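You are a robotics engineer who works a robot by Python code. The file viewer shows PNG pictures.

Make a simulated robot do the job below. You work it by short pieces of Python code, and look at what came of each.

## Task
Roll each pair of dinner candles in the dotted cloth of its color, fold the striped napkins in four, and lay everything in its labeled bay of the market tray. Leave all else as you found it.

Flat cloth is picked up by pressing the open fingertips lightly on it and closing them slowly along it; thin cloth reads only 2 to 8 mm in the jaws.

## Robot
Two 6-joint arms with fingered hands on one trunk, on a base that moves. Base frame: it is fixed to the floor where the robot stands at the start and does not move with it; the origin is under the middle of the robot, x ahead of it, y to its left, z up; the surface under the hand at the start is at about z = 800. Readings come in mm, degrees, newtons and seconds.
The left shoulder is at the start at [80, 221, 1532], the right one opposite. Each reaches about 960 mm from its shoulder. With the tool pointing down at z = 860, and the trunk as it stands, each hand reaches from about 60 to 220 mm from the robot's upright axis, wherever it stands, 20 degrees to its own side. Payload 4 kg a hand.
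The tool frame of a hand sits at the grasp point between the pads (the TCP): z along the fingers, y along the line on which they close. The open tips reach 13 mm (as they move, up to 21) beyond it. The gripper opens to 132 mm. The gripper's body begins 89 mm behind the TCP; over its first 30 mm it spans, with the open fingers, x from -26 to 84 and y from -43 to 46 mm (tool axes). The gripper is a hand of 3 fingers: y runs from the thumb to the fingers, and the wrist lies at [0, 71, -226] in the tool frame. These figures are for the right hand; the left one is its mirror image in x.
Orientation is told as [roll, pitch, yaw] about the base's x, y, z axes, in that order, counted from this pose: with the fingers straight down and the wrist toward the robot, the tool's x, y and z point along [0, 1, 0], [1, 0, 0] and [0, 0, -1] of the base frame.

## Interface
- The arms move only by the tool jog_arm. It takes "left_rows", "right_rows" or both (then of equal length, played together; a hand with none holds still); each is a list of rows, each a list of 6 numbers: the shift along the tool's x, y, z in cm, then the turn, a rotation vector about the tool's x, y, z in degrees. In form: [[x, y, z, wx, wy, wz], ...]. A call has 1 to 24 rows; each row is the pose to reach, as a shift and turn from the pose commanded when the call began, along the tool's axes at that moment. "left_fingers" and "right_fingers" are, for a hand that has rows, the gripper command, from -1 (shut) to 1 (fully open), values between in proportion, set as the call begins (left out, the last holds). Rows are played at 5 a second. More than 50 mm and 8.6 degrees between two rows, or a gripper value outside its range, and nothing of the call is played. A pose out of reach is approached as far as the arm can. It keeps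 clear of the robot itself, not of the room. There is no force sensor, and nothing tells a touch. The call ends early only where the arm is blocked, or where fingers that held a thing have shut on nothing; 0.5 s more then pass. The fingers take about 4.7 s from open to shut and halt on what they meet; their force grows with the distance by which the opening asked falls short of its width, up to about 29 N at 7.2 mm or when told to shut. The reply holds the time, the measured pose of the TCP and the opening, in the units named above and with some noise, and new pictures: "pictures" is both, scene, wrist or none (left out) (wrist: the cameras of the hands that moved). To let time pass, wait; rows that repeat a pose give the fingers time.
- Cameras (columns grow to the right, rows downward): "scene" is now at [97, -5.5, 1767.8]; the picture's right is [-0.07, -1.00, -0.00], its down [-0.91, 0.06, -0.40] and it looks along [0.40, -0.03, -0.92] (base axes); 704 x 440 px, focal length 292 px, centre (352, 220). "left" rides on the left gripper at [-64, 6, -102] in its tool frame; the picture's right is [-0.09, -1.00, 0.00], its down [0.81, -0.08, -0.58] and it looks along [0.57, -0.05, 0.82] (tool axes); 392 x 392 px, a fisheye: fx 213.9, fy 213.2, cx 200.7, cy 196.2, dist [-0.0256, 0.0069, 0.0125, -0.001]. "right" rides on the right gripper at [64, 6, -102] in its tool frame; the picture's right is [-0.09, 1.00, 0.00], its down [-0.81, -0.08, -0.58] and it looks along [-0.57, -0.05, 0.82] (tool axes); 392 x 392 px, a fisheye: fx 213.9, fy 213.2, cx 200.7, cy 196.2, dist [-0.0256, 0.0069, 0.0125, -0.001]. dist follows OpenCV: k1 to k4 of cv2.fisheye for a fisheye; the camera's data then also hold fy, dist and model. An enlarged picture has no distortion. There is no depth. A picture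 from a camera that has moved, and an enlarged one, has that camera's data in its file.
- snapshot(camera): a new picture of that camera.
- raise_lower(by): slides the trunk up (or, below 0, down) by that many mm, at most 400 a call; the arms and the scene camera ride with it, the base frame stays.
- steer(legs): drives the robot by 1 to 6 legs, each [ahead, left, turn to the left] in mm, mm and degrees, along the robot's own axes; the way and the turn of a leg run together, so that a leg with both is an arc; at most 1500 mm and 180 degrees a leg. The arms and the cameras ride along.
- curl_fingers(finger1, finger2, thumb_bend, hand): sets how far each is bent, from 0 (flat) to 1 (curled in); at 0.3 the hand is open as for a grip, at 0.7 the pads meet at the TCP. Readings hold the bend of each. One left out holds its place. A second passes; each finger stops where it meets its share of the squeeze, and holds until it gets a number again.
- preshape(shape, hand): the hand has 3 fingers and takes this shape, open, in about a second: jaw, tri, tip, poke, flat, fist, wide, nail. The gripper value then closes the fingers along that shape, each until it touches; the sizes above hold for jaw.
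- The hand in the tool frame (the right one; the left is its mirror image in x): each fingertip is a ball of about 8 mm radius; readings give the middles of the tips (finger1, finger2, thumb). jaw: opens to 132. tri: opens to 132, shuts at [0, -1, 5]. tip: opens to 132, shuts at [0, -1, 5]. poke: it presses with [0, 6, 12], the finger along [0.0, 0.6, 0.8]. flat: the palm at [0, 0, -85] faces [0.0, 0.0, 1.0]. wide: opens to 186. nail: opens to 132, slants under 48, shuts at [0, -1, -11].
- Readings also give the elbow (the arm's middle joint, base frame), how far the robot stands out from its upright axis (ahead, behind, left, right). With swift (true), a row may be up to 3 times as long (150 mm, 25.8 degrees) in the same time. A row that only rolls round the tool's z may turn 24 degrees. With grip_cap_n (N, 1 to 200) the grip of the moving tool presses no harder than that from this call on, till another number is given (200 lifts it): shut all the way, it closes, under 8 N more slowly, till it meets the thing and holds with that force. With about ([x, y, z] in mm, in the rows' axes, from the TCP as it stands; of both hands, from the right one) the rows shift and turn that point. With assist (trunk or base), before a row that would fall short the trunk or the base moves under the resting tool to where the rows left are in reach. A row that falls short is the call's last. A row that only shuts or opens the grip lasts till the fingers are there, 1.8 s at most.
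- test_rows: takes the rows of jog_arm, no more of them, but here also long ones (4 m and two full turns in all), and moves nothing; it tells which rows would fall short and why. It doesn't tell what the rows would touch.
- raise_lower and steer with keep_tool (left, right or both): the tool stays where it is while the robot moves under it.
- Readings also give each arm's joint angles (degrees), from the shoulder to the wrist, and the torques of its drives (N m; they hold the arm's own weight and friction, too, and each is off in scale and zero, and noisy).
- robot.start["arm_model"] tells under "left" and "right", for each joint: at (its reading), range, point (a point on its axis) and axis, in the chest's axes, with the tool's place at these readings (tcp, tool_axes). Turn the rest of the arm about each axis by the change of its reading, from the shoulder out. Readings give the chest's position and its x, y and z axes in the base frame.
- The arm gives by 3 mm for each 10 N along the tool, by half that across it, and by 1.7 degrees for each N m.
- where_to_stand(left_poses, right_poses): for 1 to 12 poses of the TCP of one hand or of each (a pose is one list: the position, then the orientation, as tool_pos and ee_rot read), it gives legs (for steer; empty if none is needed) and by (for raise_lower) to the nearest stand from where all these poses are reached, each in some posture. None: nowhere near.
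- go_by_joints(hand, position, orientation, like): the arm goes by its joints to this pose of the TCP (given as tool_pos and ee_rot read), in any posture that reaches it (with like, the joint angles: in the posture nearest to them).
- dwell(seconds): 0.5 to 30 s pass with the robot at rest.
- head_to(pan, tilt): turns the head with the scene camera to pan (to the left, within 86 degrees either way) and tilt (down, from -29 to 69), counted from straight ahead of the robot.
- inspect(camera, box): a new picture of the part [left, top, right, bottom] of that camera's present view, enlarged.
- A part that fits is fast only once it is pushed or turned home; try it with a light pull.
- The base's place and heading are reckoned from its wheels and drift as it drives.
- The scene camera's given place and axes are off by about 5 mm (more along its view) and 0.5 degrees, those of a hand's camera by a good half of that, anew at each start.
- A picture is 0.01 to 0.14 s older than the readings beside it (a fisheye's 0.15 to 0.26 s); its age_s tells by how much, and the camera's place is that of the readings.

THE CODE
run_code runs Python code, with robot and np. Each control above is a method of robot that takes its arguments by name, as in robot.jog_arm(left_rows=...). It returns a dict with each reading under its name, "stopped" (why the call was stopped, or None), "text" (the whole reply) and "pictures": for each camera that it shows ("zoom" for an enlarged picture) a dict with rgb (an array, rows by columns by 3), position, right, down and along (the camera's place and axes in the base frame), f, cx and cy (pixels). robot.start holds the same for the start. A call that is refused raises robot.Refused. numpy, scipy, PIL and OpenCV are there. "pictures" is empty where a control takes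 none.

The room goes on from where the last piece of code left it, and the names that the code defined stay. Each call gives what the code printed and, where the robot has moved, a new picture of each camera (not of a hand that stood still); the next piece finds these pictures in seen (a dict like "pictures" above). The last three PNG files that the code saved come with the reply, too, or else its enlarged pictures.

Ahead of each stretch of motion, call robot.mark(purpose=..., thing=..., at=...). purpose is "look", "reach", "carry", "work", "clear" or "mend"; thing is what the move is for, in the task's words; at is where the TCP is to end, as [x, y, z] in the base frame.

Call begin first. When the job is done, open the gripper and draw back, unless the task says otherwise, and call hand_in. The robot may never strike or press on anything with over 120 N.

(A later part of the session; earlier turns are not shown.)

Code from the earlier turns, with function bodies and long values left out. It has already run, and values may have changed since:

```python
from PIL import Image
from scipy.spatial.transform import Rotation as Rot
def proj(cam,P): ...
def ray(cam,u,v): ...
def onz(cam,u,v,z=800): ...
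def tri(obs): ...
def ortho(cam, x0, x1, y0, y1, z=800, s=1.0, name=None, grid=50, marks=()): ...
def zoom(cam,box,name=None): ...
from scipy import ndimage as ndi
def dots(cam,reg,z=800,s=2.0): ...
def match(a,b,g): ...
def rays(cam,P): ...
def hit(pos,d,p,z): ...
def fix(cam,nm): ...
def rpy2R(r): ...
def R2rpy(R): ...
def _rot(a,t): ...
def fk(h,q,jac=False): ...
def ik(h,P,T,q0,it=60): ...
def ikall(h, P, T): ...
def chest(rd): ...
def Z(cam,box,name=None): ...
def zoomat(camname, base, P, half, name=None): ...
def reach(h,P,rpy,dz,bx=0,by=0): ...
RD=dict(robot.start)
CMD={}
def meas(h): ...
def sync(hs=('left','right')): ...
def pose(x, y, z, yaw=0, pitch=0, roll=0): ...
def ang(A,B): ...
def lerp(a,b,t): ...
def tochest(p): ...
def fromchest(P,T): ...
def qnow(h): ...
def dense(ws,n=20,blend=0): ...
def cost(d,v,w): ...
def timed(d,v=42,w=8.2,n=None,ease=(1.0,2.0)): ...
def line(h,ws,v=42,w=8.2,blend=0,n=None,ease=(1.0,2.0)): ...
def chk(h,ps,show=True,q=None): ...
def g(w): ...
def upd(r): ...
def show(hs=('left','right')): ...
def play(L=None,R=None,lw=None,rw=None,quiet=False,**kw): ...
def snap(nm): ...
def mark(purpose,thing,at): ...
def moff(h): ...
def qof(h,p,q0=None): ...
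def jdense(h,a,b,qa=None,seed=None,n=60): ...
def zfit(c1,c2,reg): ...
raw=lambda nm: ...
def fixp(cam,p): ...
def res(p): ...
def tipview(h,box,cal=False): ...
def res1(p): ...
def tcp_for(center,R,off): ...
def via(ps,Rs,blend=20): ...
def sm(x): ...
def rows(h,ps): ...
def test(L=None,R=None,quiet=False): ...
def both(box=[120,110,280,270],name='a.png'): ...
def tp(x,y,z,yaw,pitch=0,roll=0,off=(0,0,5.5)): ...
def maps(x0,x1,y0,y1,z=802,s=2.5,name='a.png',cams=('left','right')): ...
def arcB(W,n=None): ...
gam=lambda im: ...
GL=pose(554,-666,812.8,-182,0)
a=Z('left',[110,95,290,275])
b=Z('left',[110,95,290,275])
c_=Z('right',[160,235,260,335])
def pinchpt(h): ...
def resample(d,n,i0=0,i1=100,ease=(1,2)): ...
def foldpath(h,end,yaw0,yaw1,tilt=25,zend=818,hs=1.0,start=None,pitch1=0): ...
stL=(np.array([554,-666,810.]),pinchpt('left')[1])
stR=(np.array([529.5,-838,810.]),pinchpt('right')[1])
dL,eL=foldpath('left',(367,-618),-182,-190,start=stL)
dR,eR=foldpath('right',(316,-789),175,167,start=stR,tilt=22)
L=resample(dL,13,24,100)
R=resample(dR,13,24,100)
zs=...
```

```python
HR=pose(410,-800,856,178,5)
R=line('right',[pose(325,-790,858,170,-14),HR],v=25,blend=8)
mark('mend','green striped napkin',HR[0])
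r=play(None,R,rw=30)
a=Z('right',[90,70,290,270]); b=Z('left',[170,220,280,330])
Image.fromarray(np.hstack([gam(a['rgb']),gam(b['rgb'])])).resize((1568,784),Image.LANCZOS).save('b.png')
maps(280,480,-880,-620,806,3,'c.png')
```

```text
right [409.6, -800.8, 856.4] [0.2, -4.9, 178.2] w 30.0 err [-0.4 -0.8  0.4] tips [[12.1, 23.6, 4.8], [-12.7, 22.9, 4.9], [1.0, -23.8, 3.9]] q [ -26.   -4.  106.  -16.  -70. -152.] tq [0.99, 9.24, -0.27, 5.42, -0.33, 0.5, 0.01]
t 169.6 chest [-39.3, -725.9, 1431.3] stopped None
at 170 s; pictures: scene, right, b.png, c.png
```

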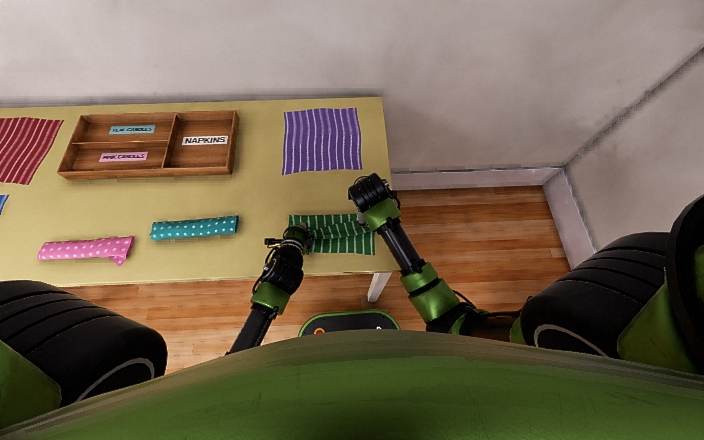

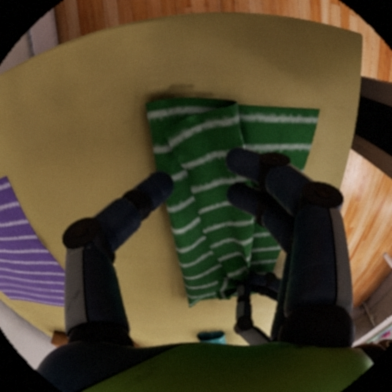

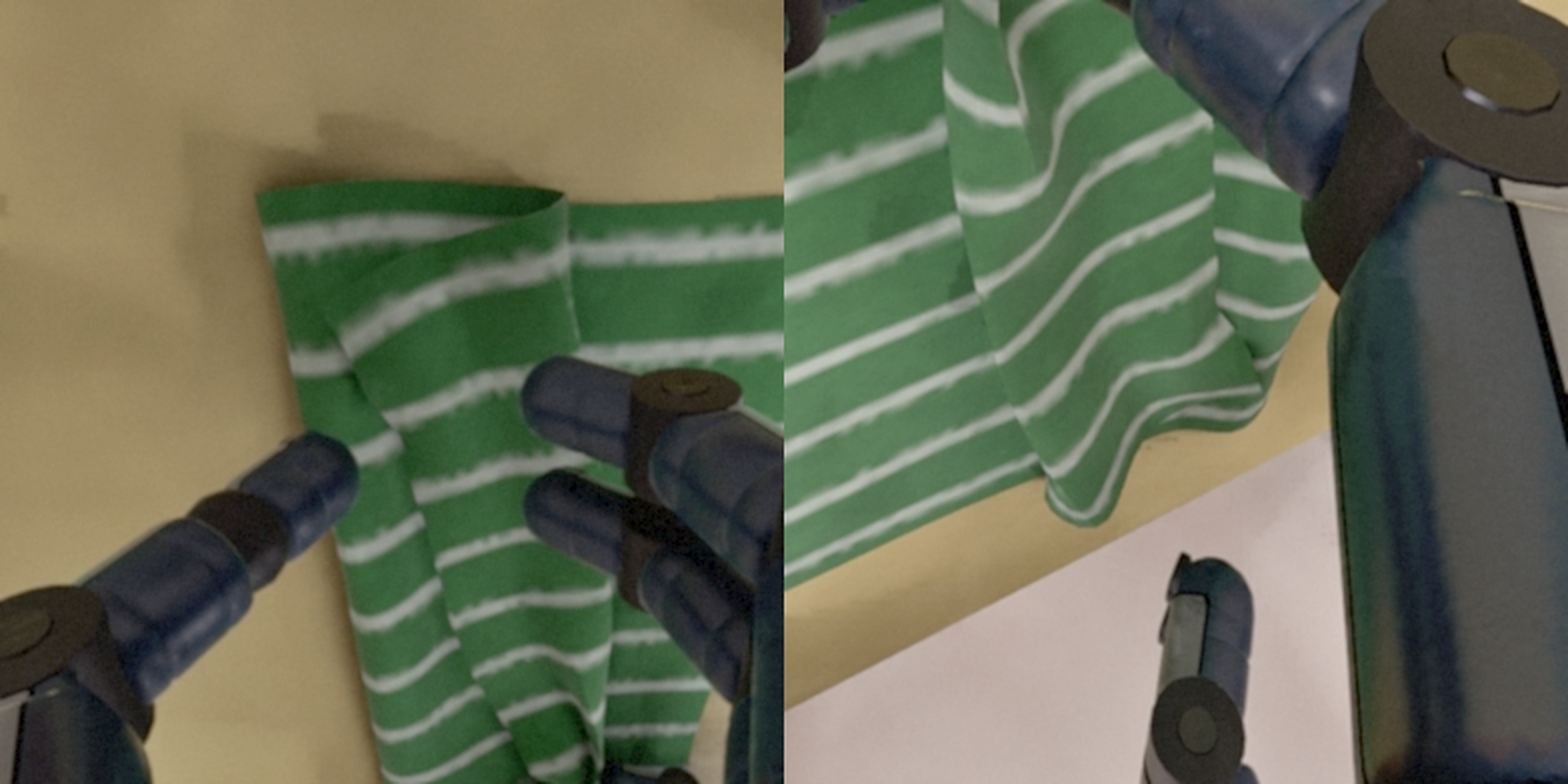

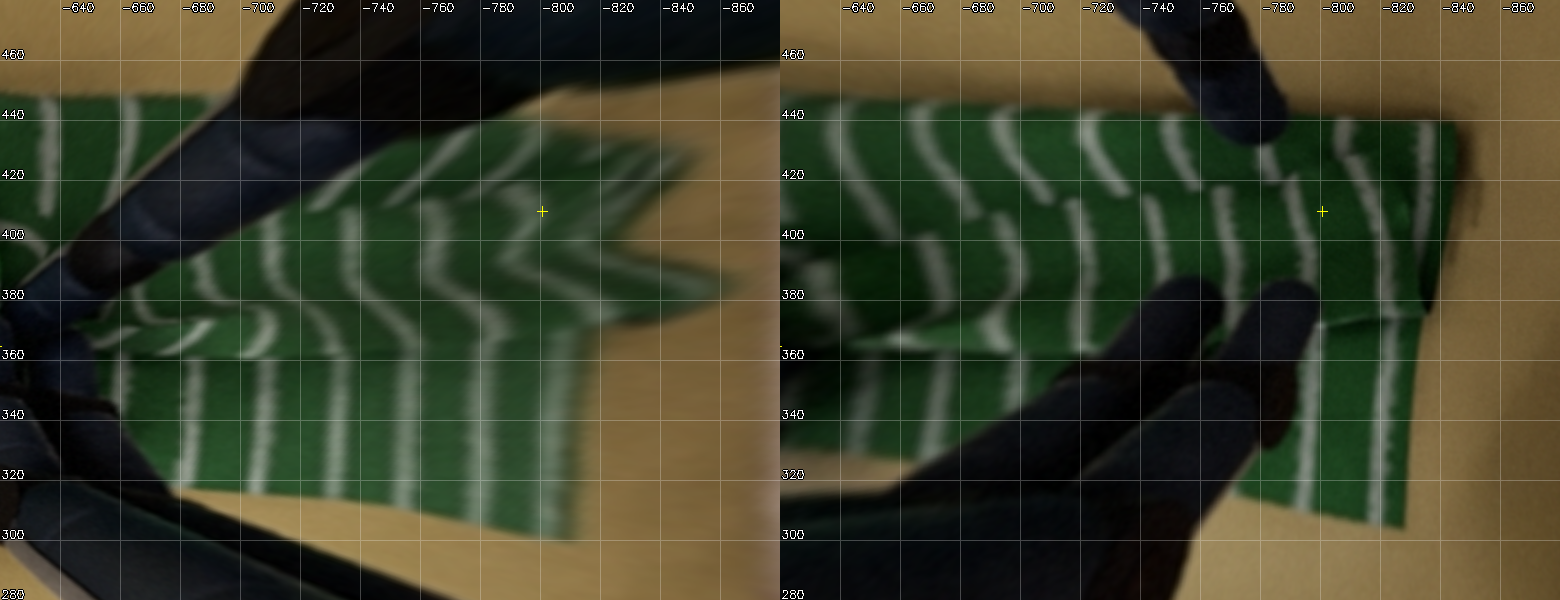

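```python
R=line('right',[pose(412,-780,835,175,0),pose(411,-778,818,175,0)],v=9,blend=3,n=7)
r=play(None,R,rw=0)
a=Z('right',[90,70,290,270])
r=play(None,line('right',[pose(381,-776,818,175,0)],v=8))
b=Z('right',[90,70,290,270])
Image.fromarray(np.hstack([gam(a['rgb']),gam(b['rgb'])])).resize((1568,784),Image.LANCZOS).save('b.png')
maps(280,480,-880,-620,806,3,'c.png')
```

```text
right [410.0, -779.0, 818.3] [0.1, -0.1, 175.0] w 0.0 err [-1.  -1.   0.3] tips [[12.1, 2.8, 3.8], [-12.0, 2.5, 4.6], [-0.2, -1.7, 2.2]] q [ -31.   -5.  100.  -25.  -63. -140.] tq [0.71, 8.22, -0.18, 5.53, -0.49, 0.41, 0.08]
t 171.6 chest [-39.4, -725.9, 1431.3] stopped None
right [380.1, -777.1, 818.4] [0.1, -0.1, 175.0] w 0.0 err [-0.9 -1.1  0.4] tips [[12.1, 2.8, 3.8], [-12.0, 2.5, 4.6], [-0.2, -1.7, 2.2]] q [ -34.   -9.  103.  -26.  -64. -137.] tq [1.2, 7.01, -0.22, 5.45, -0.4, 0.49, 0.03]
t 173.5 chest [-39.6, -725.9, 1431.3] stopped None
at 173 s; pictures: scene, right, b.png, c.png
```

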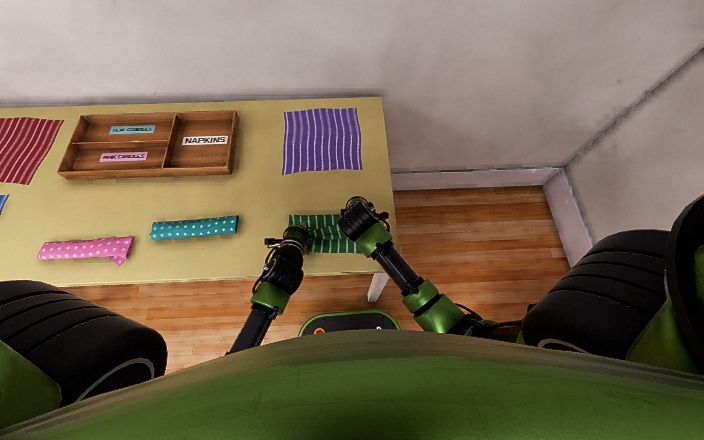

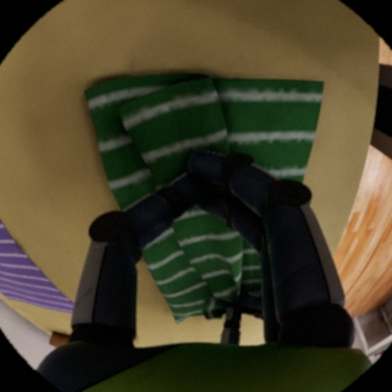

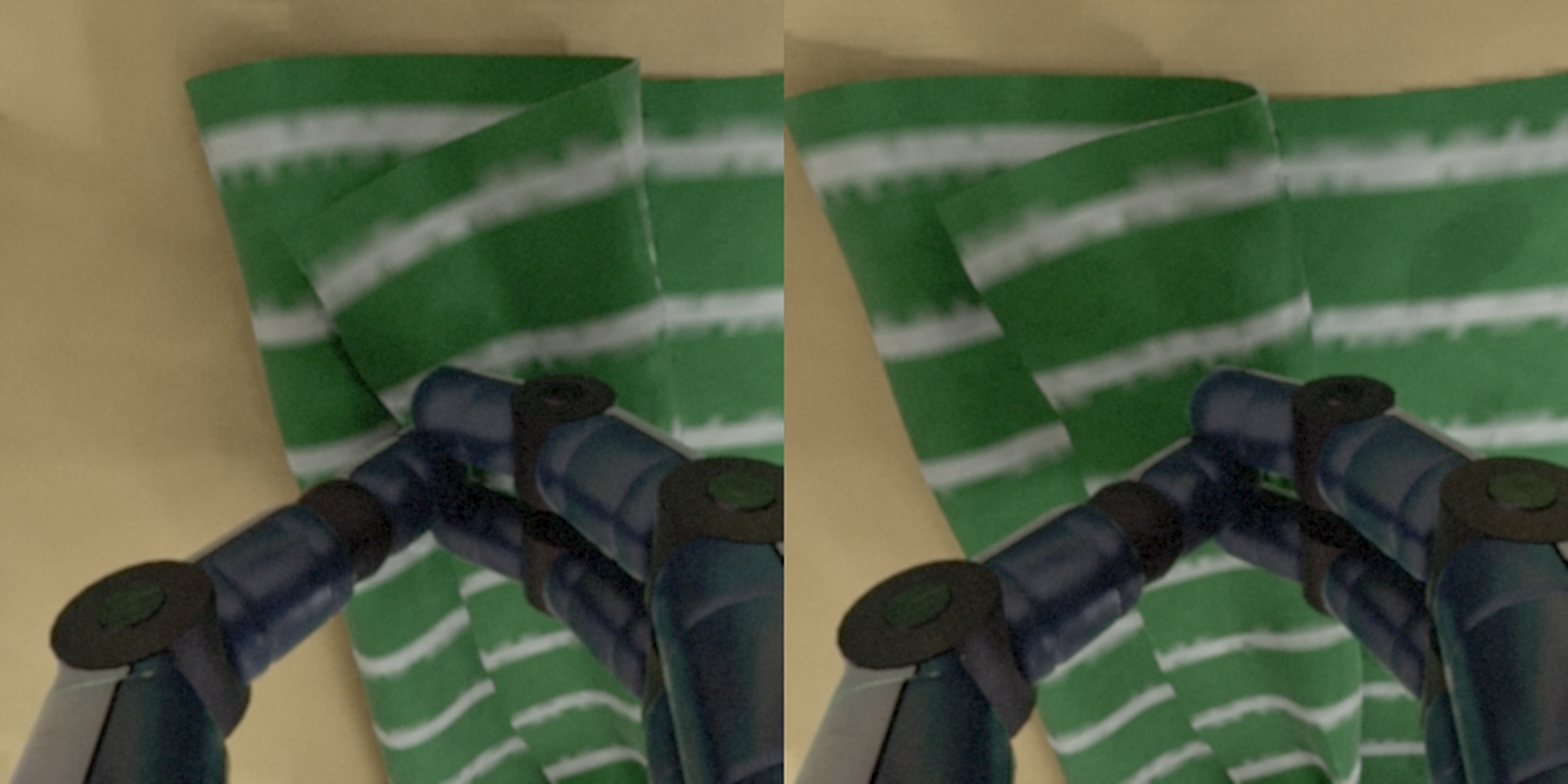

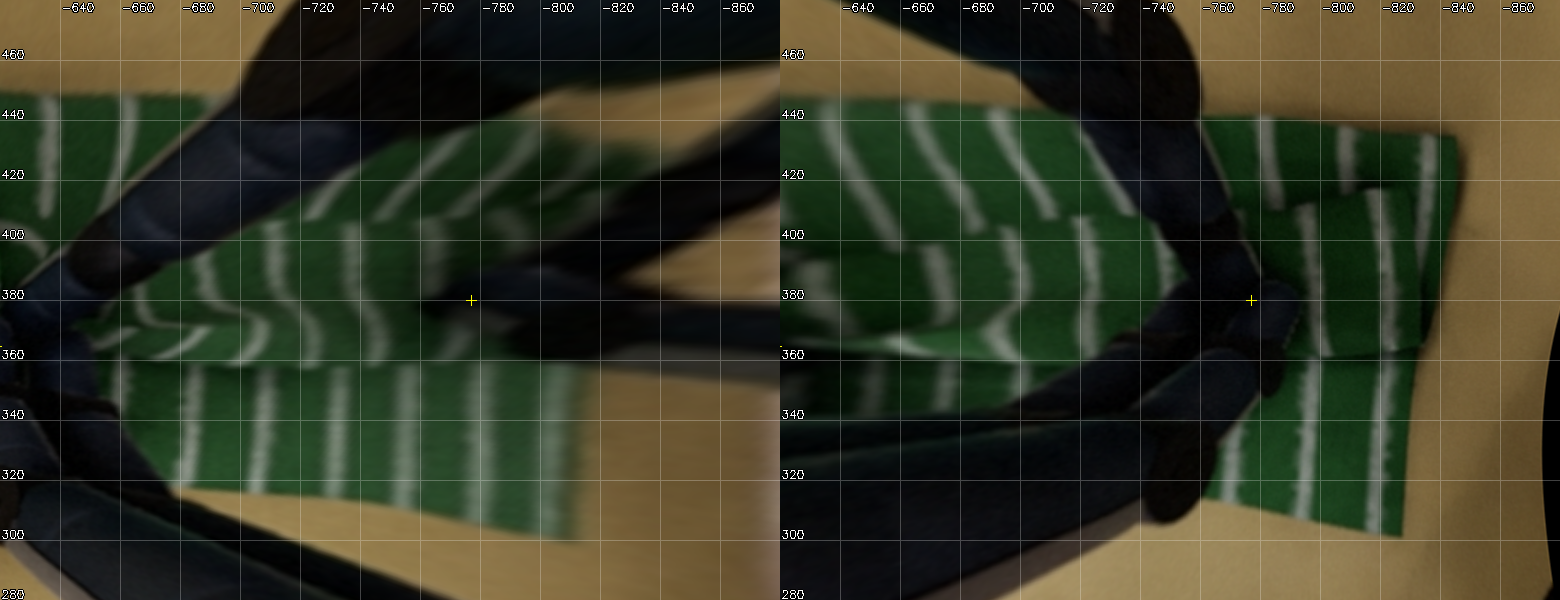

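```python
R=line('right',[pose(388,-777,828,175,0),pose(402,-778,826,175,0),pose(403,-778,815,175,0)],v=12,blend=2)
r=play(None,R)
r=play(None,line('right',[pose(368,-775,815,175,0)],v=9))
b=Z('right',[90,70,290,270]); a=Z('left',[150,200,280,330])
Image.fromarray(np.hstack([gam(a['rgb']),gam(b['rgb'])])).resize((1568,784),Image.LANCZOS).save('b.png')
maps(280,480,-880,-620,806,3,'c.png')
```

```text
right [401.9, -779.0, 815.7] [0.1, -0.1, 175.0] w 0.0 err [-1.1 -1.   0.7] tips [[12.1, 2.8, 3.8], [-12.0, 2.5, 4.6], [-0.2, -1.7, 2.2]] q [ -31.   -6.  100.  -25.  -62. -139.] tq [0.64, 7.93, -0.12, 5.59, -0.56, 0.44, 0.13]
t 175.0 chest [-39.6, -725.9, 1431.4] stopped None
right [367.4, -775.7, 815.3] [0.1, -0.1, 175.0] w 0.0 err [-0.6 -0.7  0.3] tips [[12.2, 2.2, 4.2], [-12.0, 2.5, 4.6], [-0.2, -1.7, 2.2]] q [ -35.  -10.  104.  -27.  -64. -135.] tq [0.41, 6.14, -0.28, 5.54, -0.44, 0.13, 0.12]
t 176.6 chest [-39.7, -726.0, 1431.4] stopped None
at 177 s; pictures: scene, right, b.png, c.png
```

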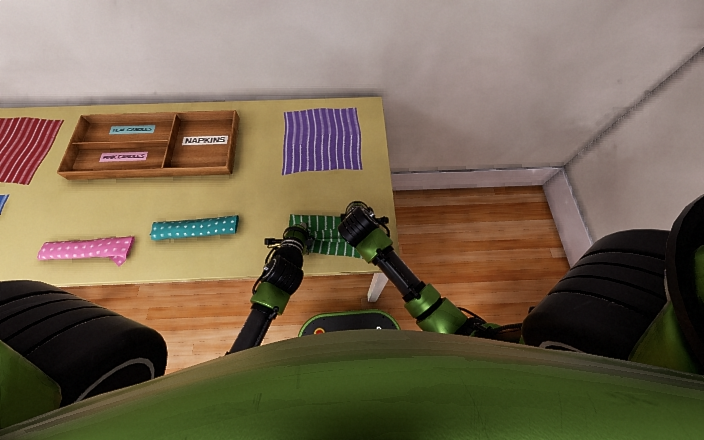

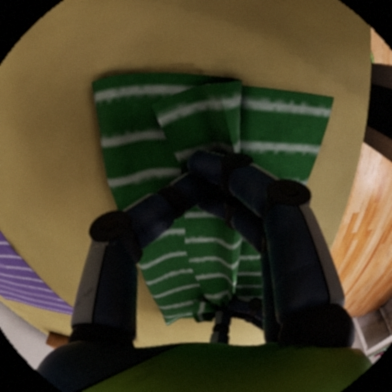

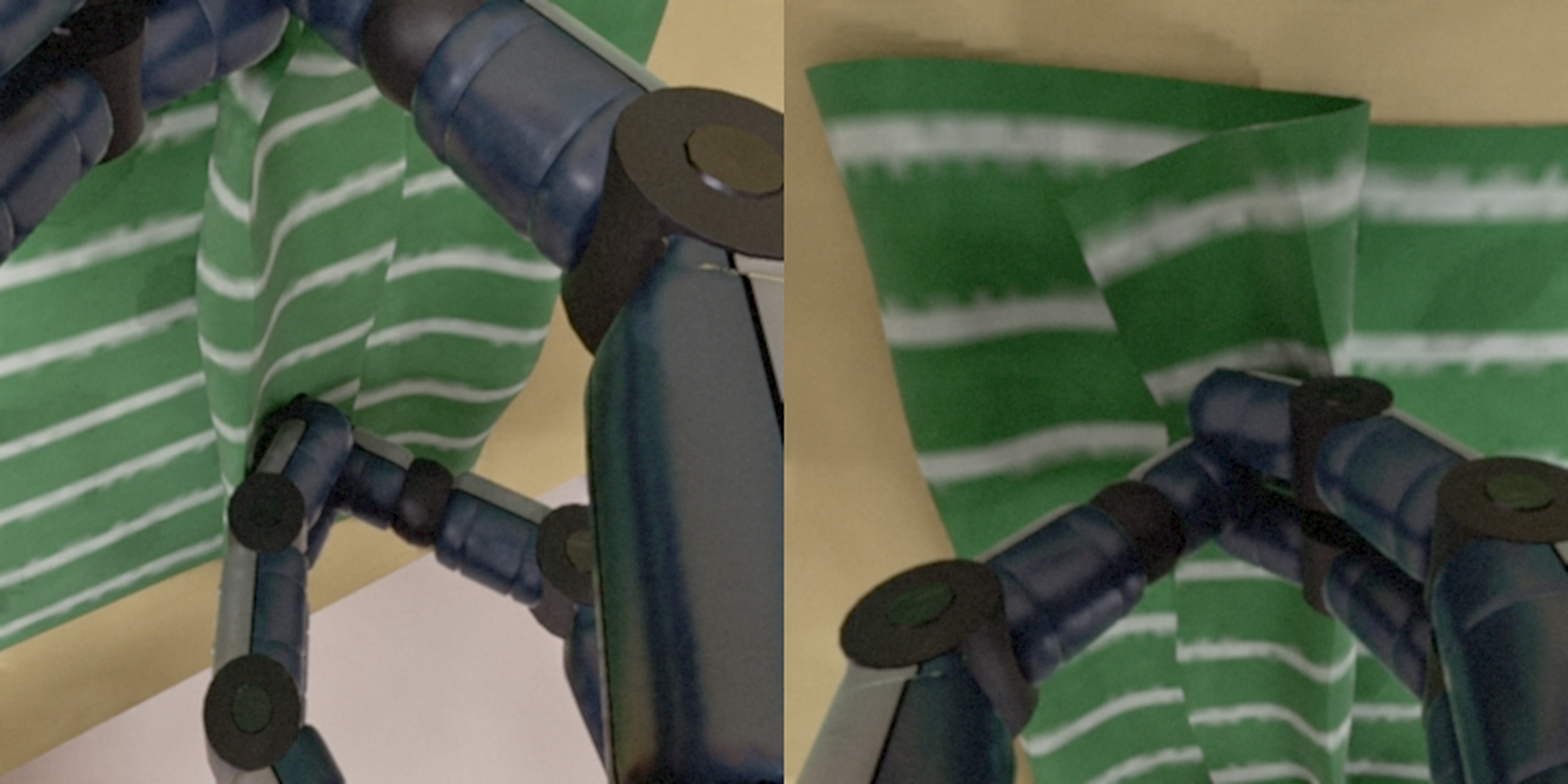

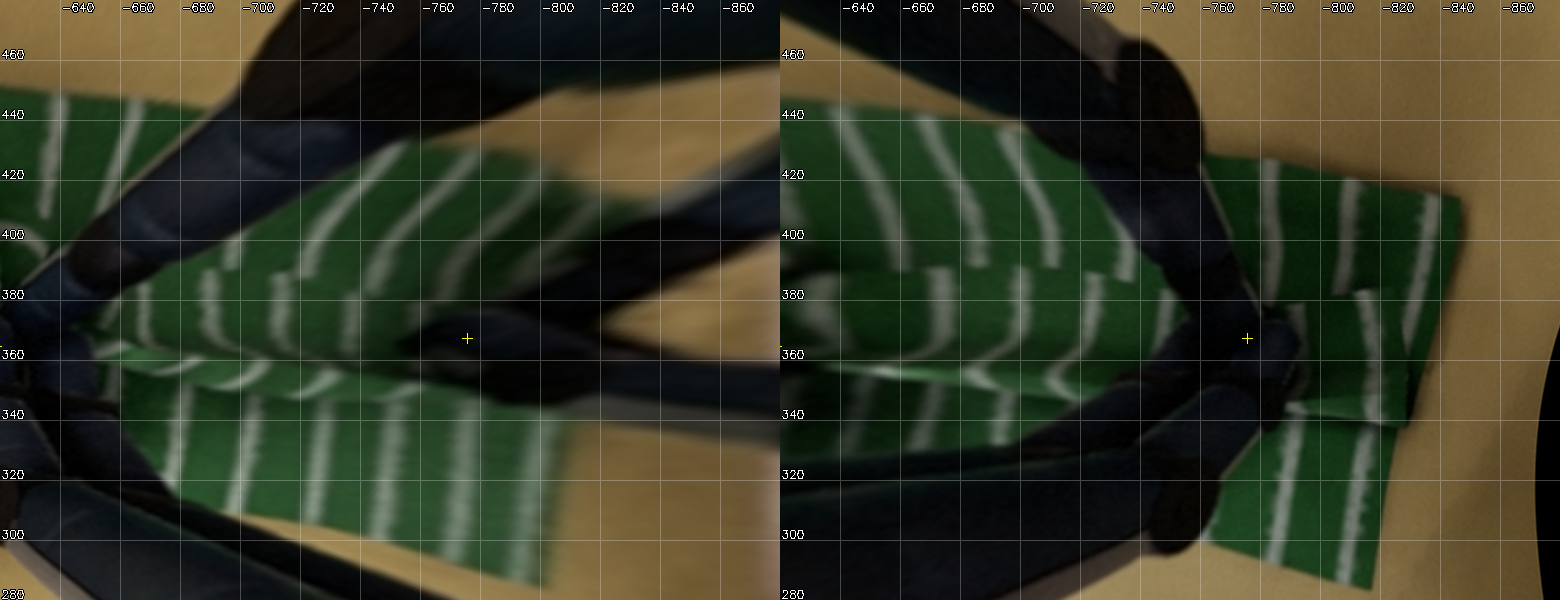

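```python
ex=np.array([np.cos(np.radians(-7)),np.sin(np.radians(-7))])
T0=np.array([399,-779.])
def spread(w,z=814.3):
    sep=w+17; c=T0-ex*sep/2; return pose(c[0],c[1],z,173,np.degrees(np.arctan(1.7/sep)))
R=line('right',[pose(372,-776,825,174,1),(spread(13)[0]+[0,0,11],spread(13)[1])],v=10,blend=2,n=4)
r=play(None,R,rw=13,quiet=True)
r=play(None,line('right',[spread(13)],n=2))
a=Z('right',[90,70,290,270])
ws=np.minimum(13+5.6*np.arange(1,11),66)
r=play(None,[spread(w) for w in ws],rw=66)
b=Z('right',[90,70,290,270])
Image.fromarray(np.hstack([gam(a['rgb']),gam(b['rgb'])])).resize((1568,784),Image.LANCZOS).save('b.png')
maps(260,460,-880,-620,806,3,'c.png')
```

```text
right [383.4, -778.2, 816.2] [0.3, -3.2, 173.0] w 12.7 err [-0.7 -1.   1.9] tips [[12.4, 13.5, 5.3], [-11.8, 14.5, 5.3], [0.8, -15.0, 3.8]] q [ -32.   -7.  102.  -24.  -67. -137.] tq [0.91, 6.87, -0.22, 4.24, -0.23, 0.16, 0.18]
t 178.4 chest [-39.7, -725.9, 1431.4] stopped None
right [357.0, -774.8, 815.7] [0.2, -0.8, 173.0] w 69.5 err [-0.8 -0.9  1.4] tips [[12.3, 41.1, 5.2], [-11.8, 41.1, 6.1], [1.0, -46.4, 4.7]] q [ -36.  -11.  105.  -28.  -66. -132.] tq [0.68, 5.7, -0.21, 4.29, 0.11, -0.13, 0.05]
t 180.9 chest [-39.9, -725.9, 1431.3] stopped None
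at 181 s; pictures: scene, right, b.png, c.png
```

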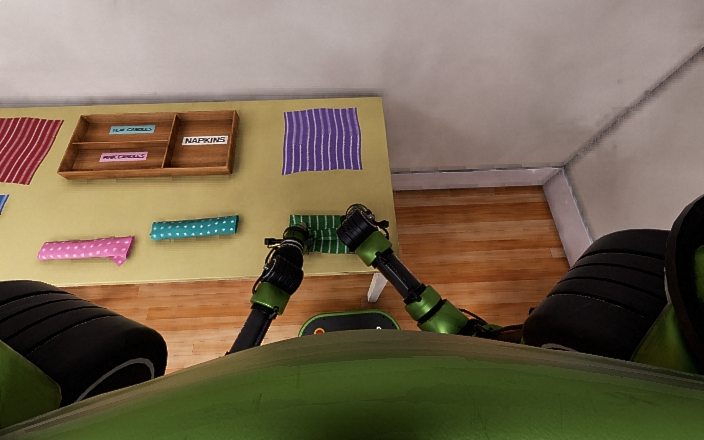

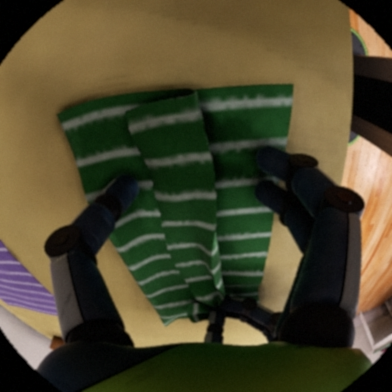

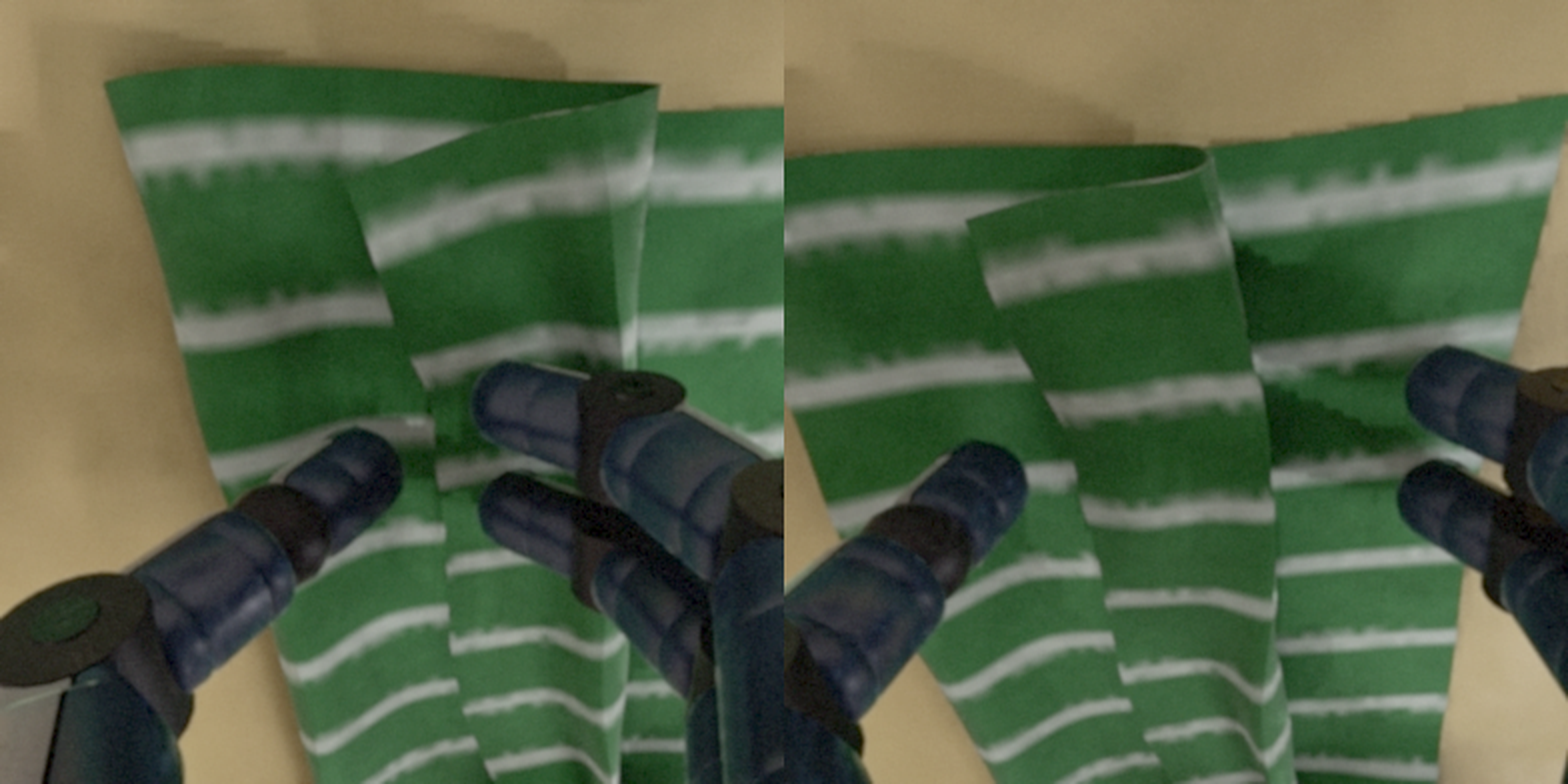

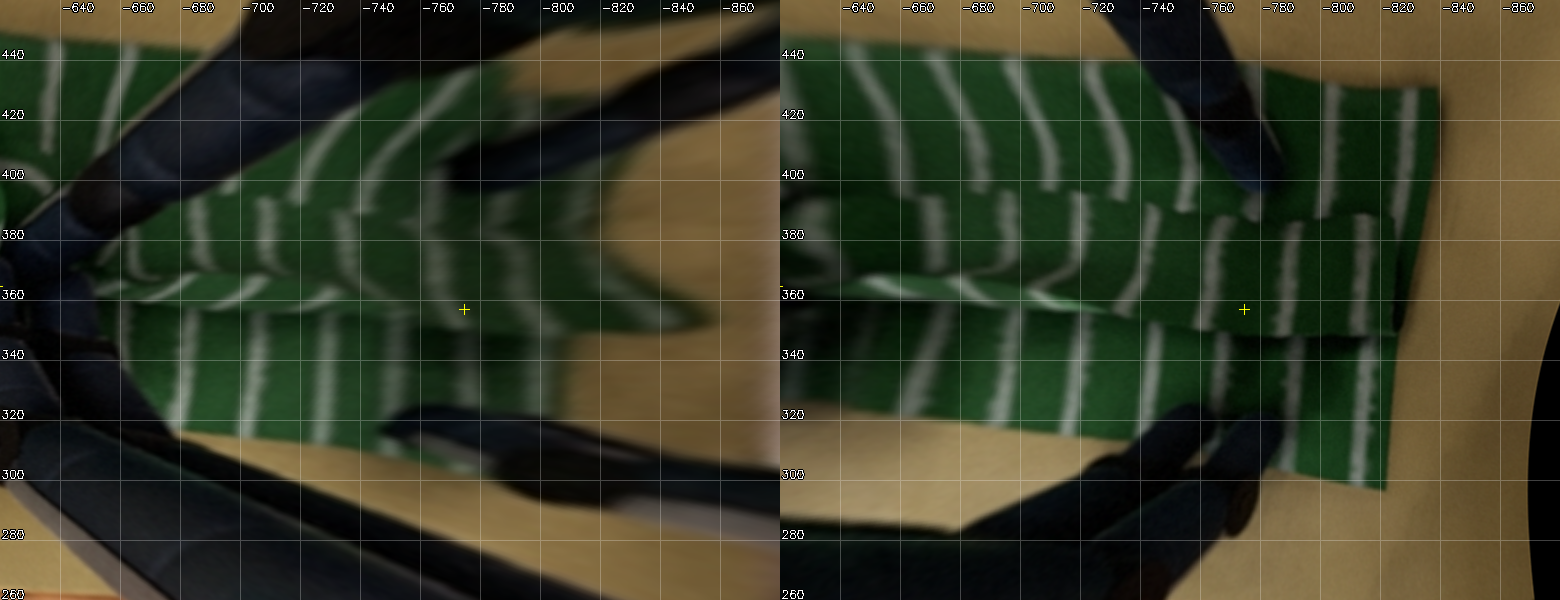

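```python
offL=pinchpt('left')[1]
L=line('left',[tp(372,-616,850,-188,-20,off=offL),tp(388,-612,888,-186,-12,off=offL)],v=14,blend=5)
chk('left',L)
mark('mend','green striped napkin',L[-1][0])
r=play(L)
b=Z('right',[90,90,330,330]); a=Z('left',[110,140,290,320])
Image.fromarray(np.hstack([gam(a['rgb']),gam(b['rgb'])])).resize((1568,784),Image.LANCZOS).save('b.png')
zs=Z('scene',[280,195,400,270],'c.png')
```

```text
left 7 rows; ik err 0.1 qmin [ -28.  -28.  112.  -34.  -53. -159.] qmax [ -23.  -20.  122.  -18.  -25. -140.] zmin 829
left [386.5, -613.5, 893.1] [-1.5, 12.0, 173.8] w 0.0 err [-0.4 -1.5  0.2] tips [[-11.8, 6.4, 6.0], [12.1, 5.7, 5.2], [-0.1, -6.2, 3.8]] q [ -23.  -20.  122.  -19.  -53. -158.] tq [1.05, 2.94, 1.51, 7.99, -0.41, 0.6, -0.13]
t 182.7 chest [-39.5, -725.9, 1431.3] stopped None
at 183 s; pictures: scene, right, left, b.png, c.png
```

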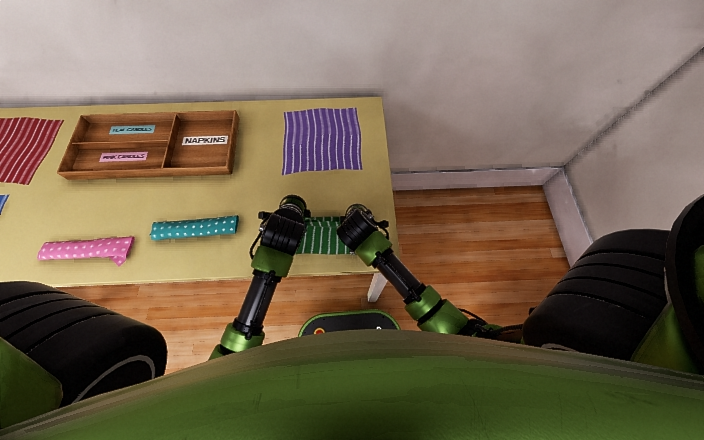

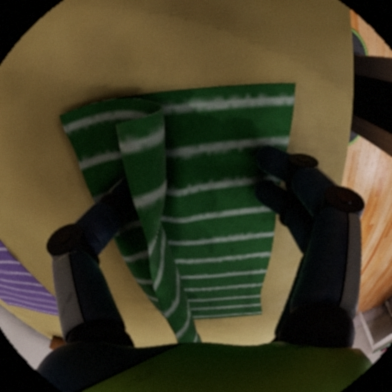

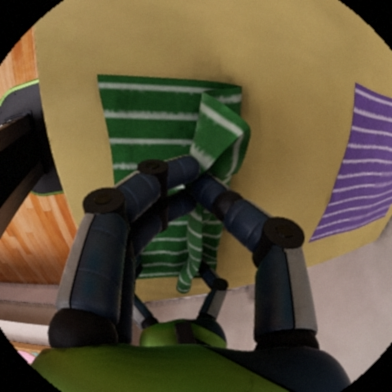

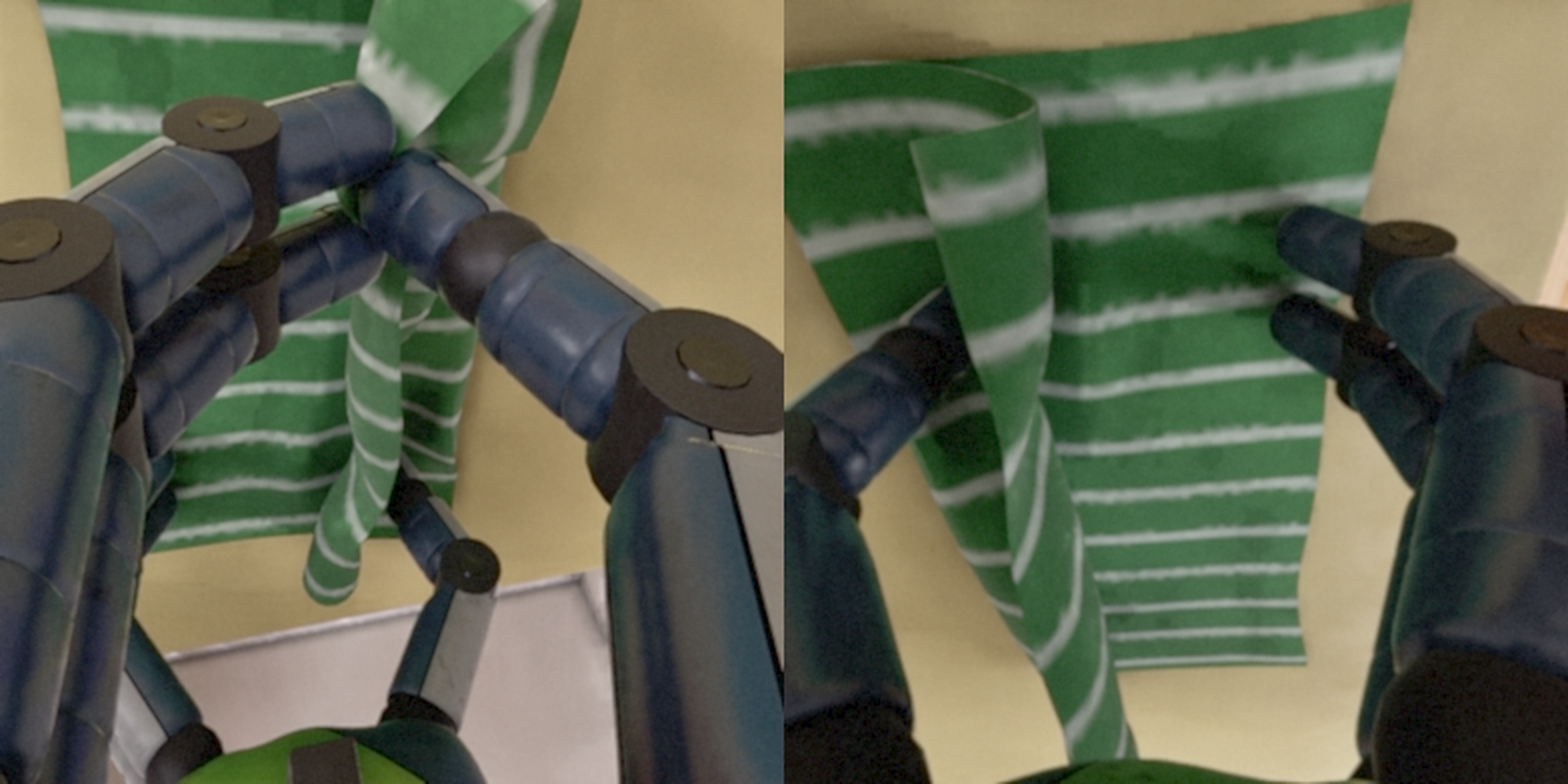

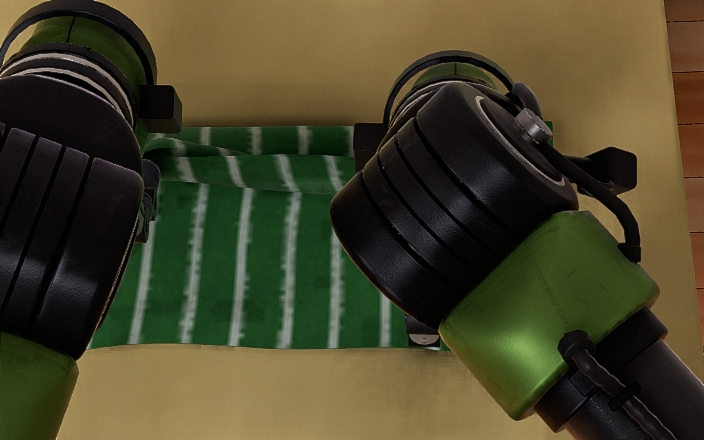

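```python
for nm,pr,pl in (('11',(143,207),(355,588)),('10',(188,352),(360,562)),('9',(222,480),(385,508)),('8',(232,580),(398,470)),('7',(255,665),(400,425))):
    print(nm,tri([(b,pr[0]/2,pr[1]/2),(a,pl[0]/2,pl[1]/2)]))
b2=Z('right',[105,100,225,220]); a2=Z('left',[160,240,230,310])
Image.fromarray(np.hstack([gam(a2['rgb']),gam(b2['rgb'])])).resize((1568,784),Image.LANCZOS).save('b.png')
print(meas('right')[0],[ (meas('right')[0]+meas('right')[1]@np.array(t)).round() for t in RD['right_fingertips']])
```

```text
11 (array([ 383.06, -813.83,  838.97]), [0.6578550980817254, 0.6578550980815572])
10 (array([ 384.72, -789.02,  844.21]), [0.9416918246677255, 0.9416918246677267])
9 (array([ 391.84, -757.08,  846.26]), [2.870669905473826, 2.870669905473725])
8 (array([ 396.23, -731.45,  852.77]), [1.5763349069134238, 1.576334906913524])
7 (array([ 397.04, -705.24,  859.18]), [0.18029604632878815, 0.18029604632914245])
[ 357.2 -774.3  815.6] [array([ 315., -782.,  811.]), array([ 318., -758.,  810.]), array([ 398., -779.,  811.])]
at 183 s; pictures: b.png
```

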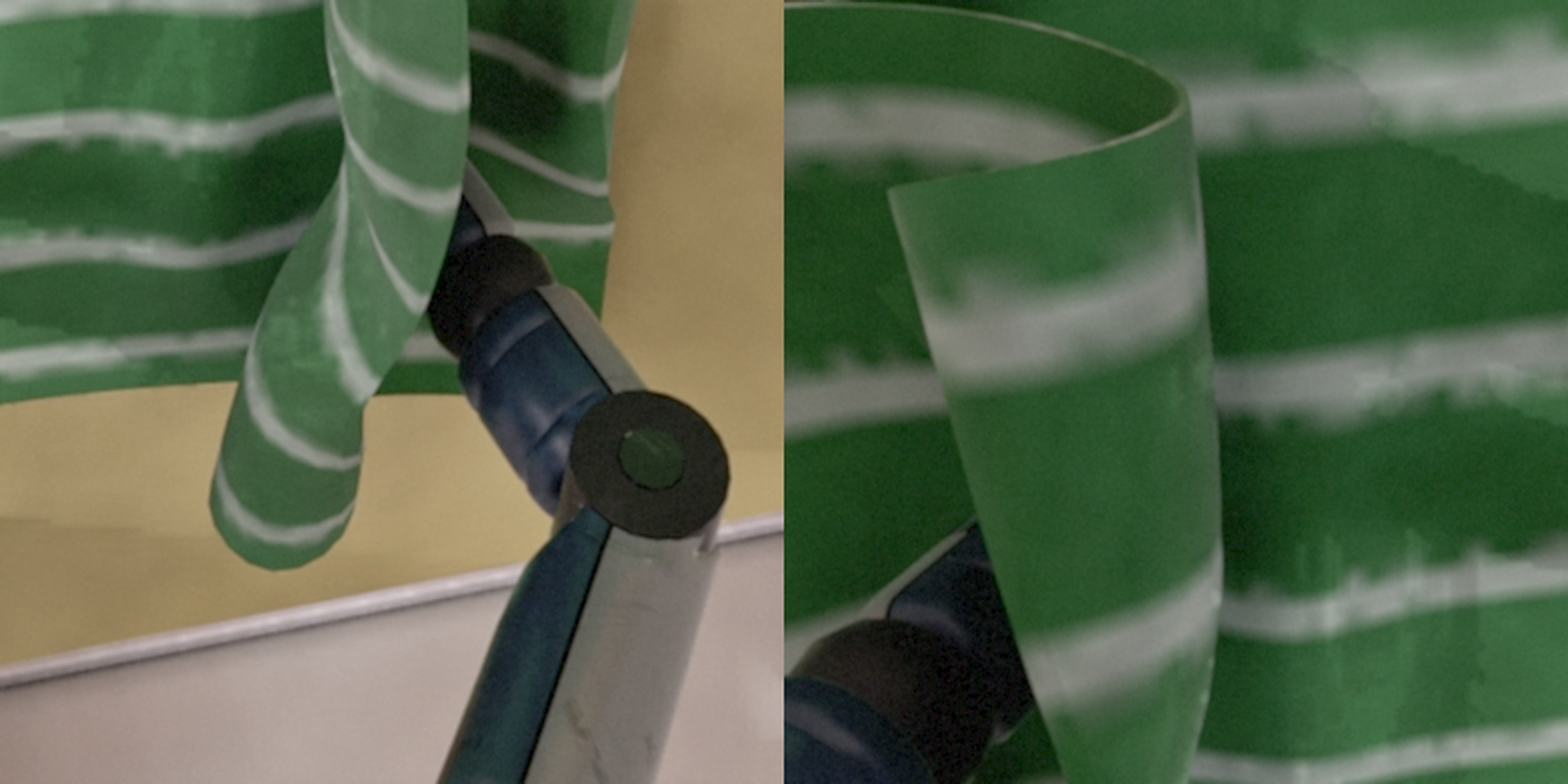

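```python
G=pose(375,-784,834,173,0)
R=line('right',[pose(360,-776,824,173,0),G],n=6,blend=3)+[G]*8
r=play(None,R,rw=0,grip_cap_n=15)
b=Z('right',[110,90,290,270]); a=Z('left',[140,200,260,320])
Image.fromarray(np.hstack([gam(a['rgb']),gam(b['rgb'])])).resize((1568,784),Image.LANCZOS).save('b.png')
maps(270,480,-860,-520,802,2.2,'c.png')
```

```text
right [374.3, -785.0, 834.2] [0.2, 0.0, 173.1] w 0.0 err [-0.7 -1.   0.2] tips [[11.4, 5.3, 4.8], [-12.2, 4.7, 5.2], [-0.3, -3.8, 3.3]] q [ -33.  -10.  107.  -27.  -67. -136.] tq [0.67, 7.2, -0.22, 5.3, -0.54, 0.35, 0.07]
t 186.1 chest [-39.3, -726.1, 1431.3] stopped None
at 187 s; pictures: scene, right, b.png, c.png
```

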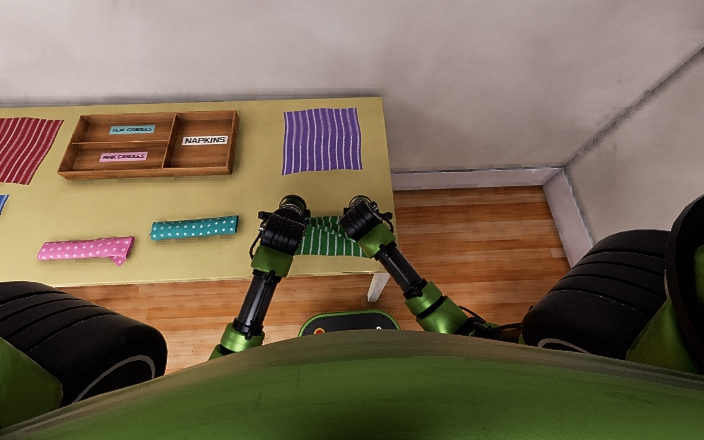

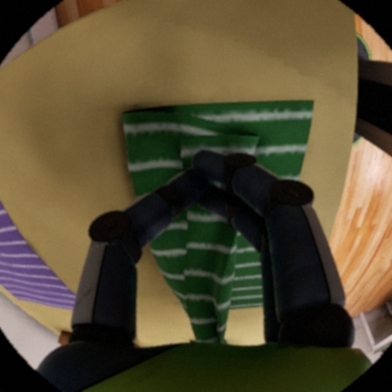

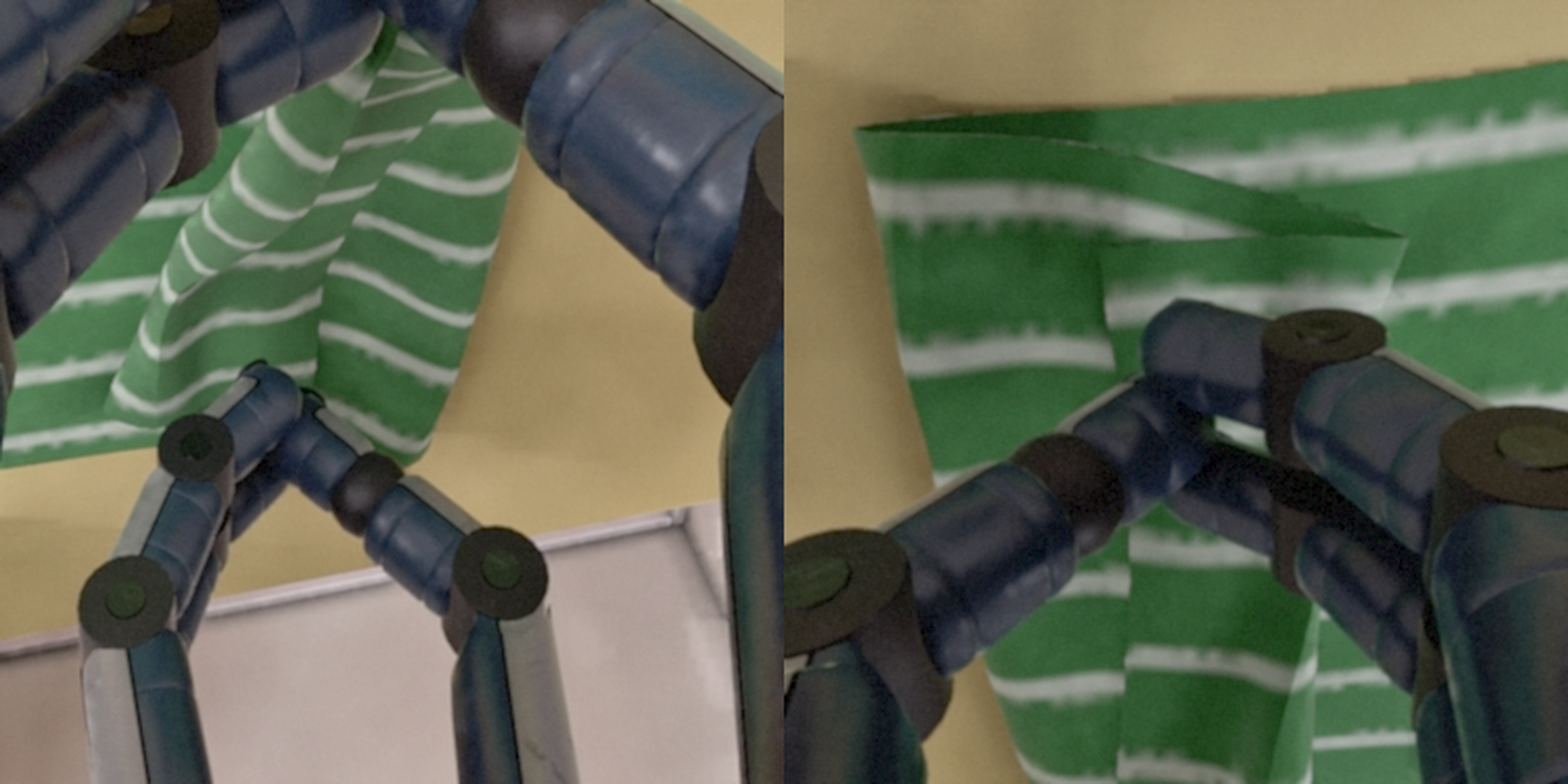

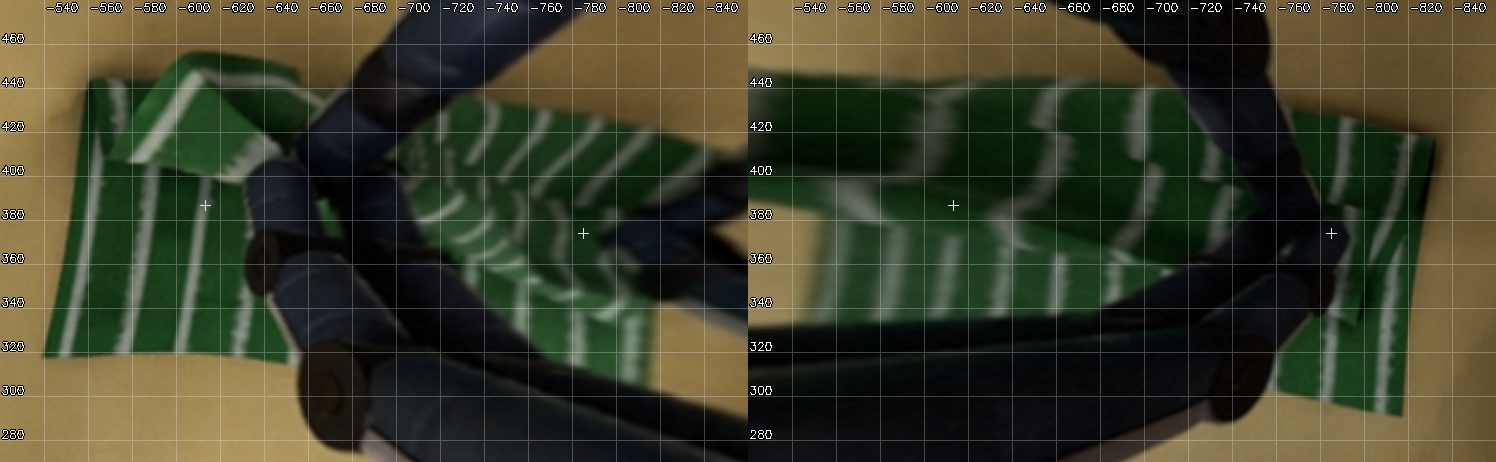

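```python
b2=Z('right',[140,190,280,330]); a2=Z('left',[150,195,240,285])
Image.fromarray(np.hstack([gam(a2['rgb']),gam(b2['rgb'])])).resize((1568,784),Image.LANCZOS).save('b.png')
zs=Z('scene',[295,200,385,262],'c.png')
for nm,pr in (('corner',(316,243)),('11',(322,307)),('9',(345,548)),('8',(343,657)),('7',(335,765))):
    print(nm,[(z,onz(b,pr[0]/2,pr[1]/2,z)[:2].round(),(proj(a2,onz(b,pr[0]/2,pr[1]/2,z))*2).round()) for z in (805,815,825,835)])
```

```text
corner [(805, array([ 383., -807.]), array([314., 613.])), (815, array([ 381., -810.]), array([314., 674.])), (825, array([ 380., -813.]), array([314., 738.])), (835, array([ 378., -816.]), array([314., 806.]))]
11 [(805, array([ 385., -795.]), array([322., 570.])), (815, array([ 383., -799.]), array([322., 636.])), (825, array([ 381., -803.]), array([321., 703.])), (835, array([ 380., -807.]), array([320., 774.]))]
9 [(805, array([ 395., -741.]), array([365., 338.])), (815, array([ 392., -749.]), array([361., 424.])), (825, array([ 390., -757.]), array([358., 514.])), (835, array([ 387., -765.]), array([354., 606.]))]
8 [(805, array([ 404., -708.]), array([416., 166.])), (815, array([ 401., -718.]), array([409., 270.])), (825, array([ 397., -729.]), array([402., 376.])), (835, array([ 394., -740.]), array([395., 484.]))]
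7 [(805, array([ 417., -666.]), array([503., -86.])), (815, array([ 412., -680.]), array([489.,  46.])), (825, array([ 408., -694.]), array([475., 179.])), (835, array([ 404., -708.]), array([461., 312.]))]
at 190 s; pictures: b.png, c.png
```

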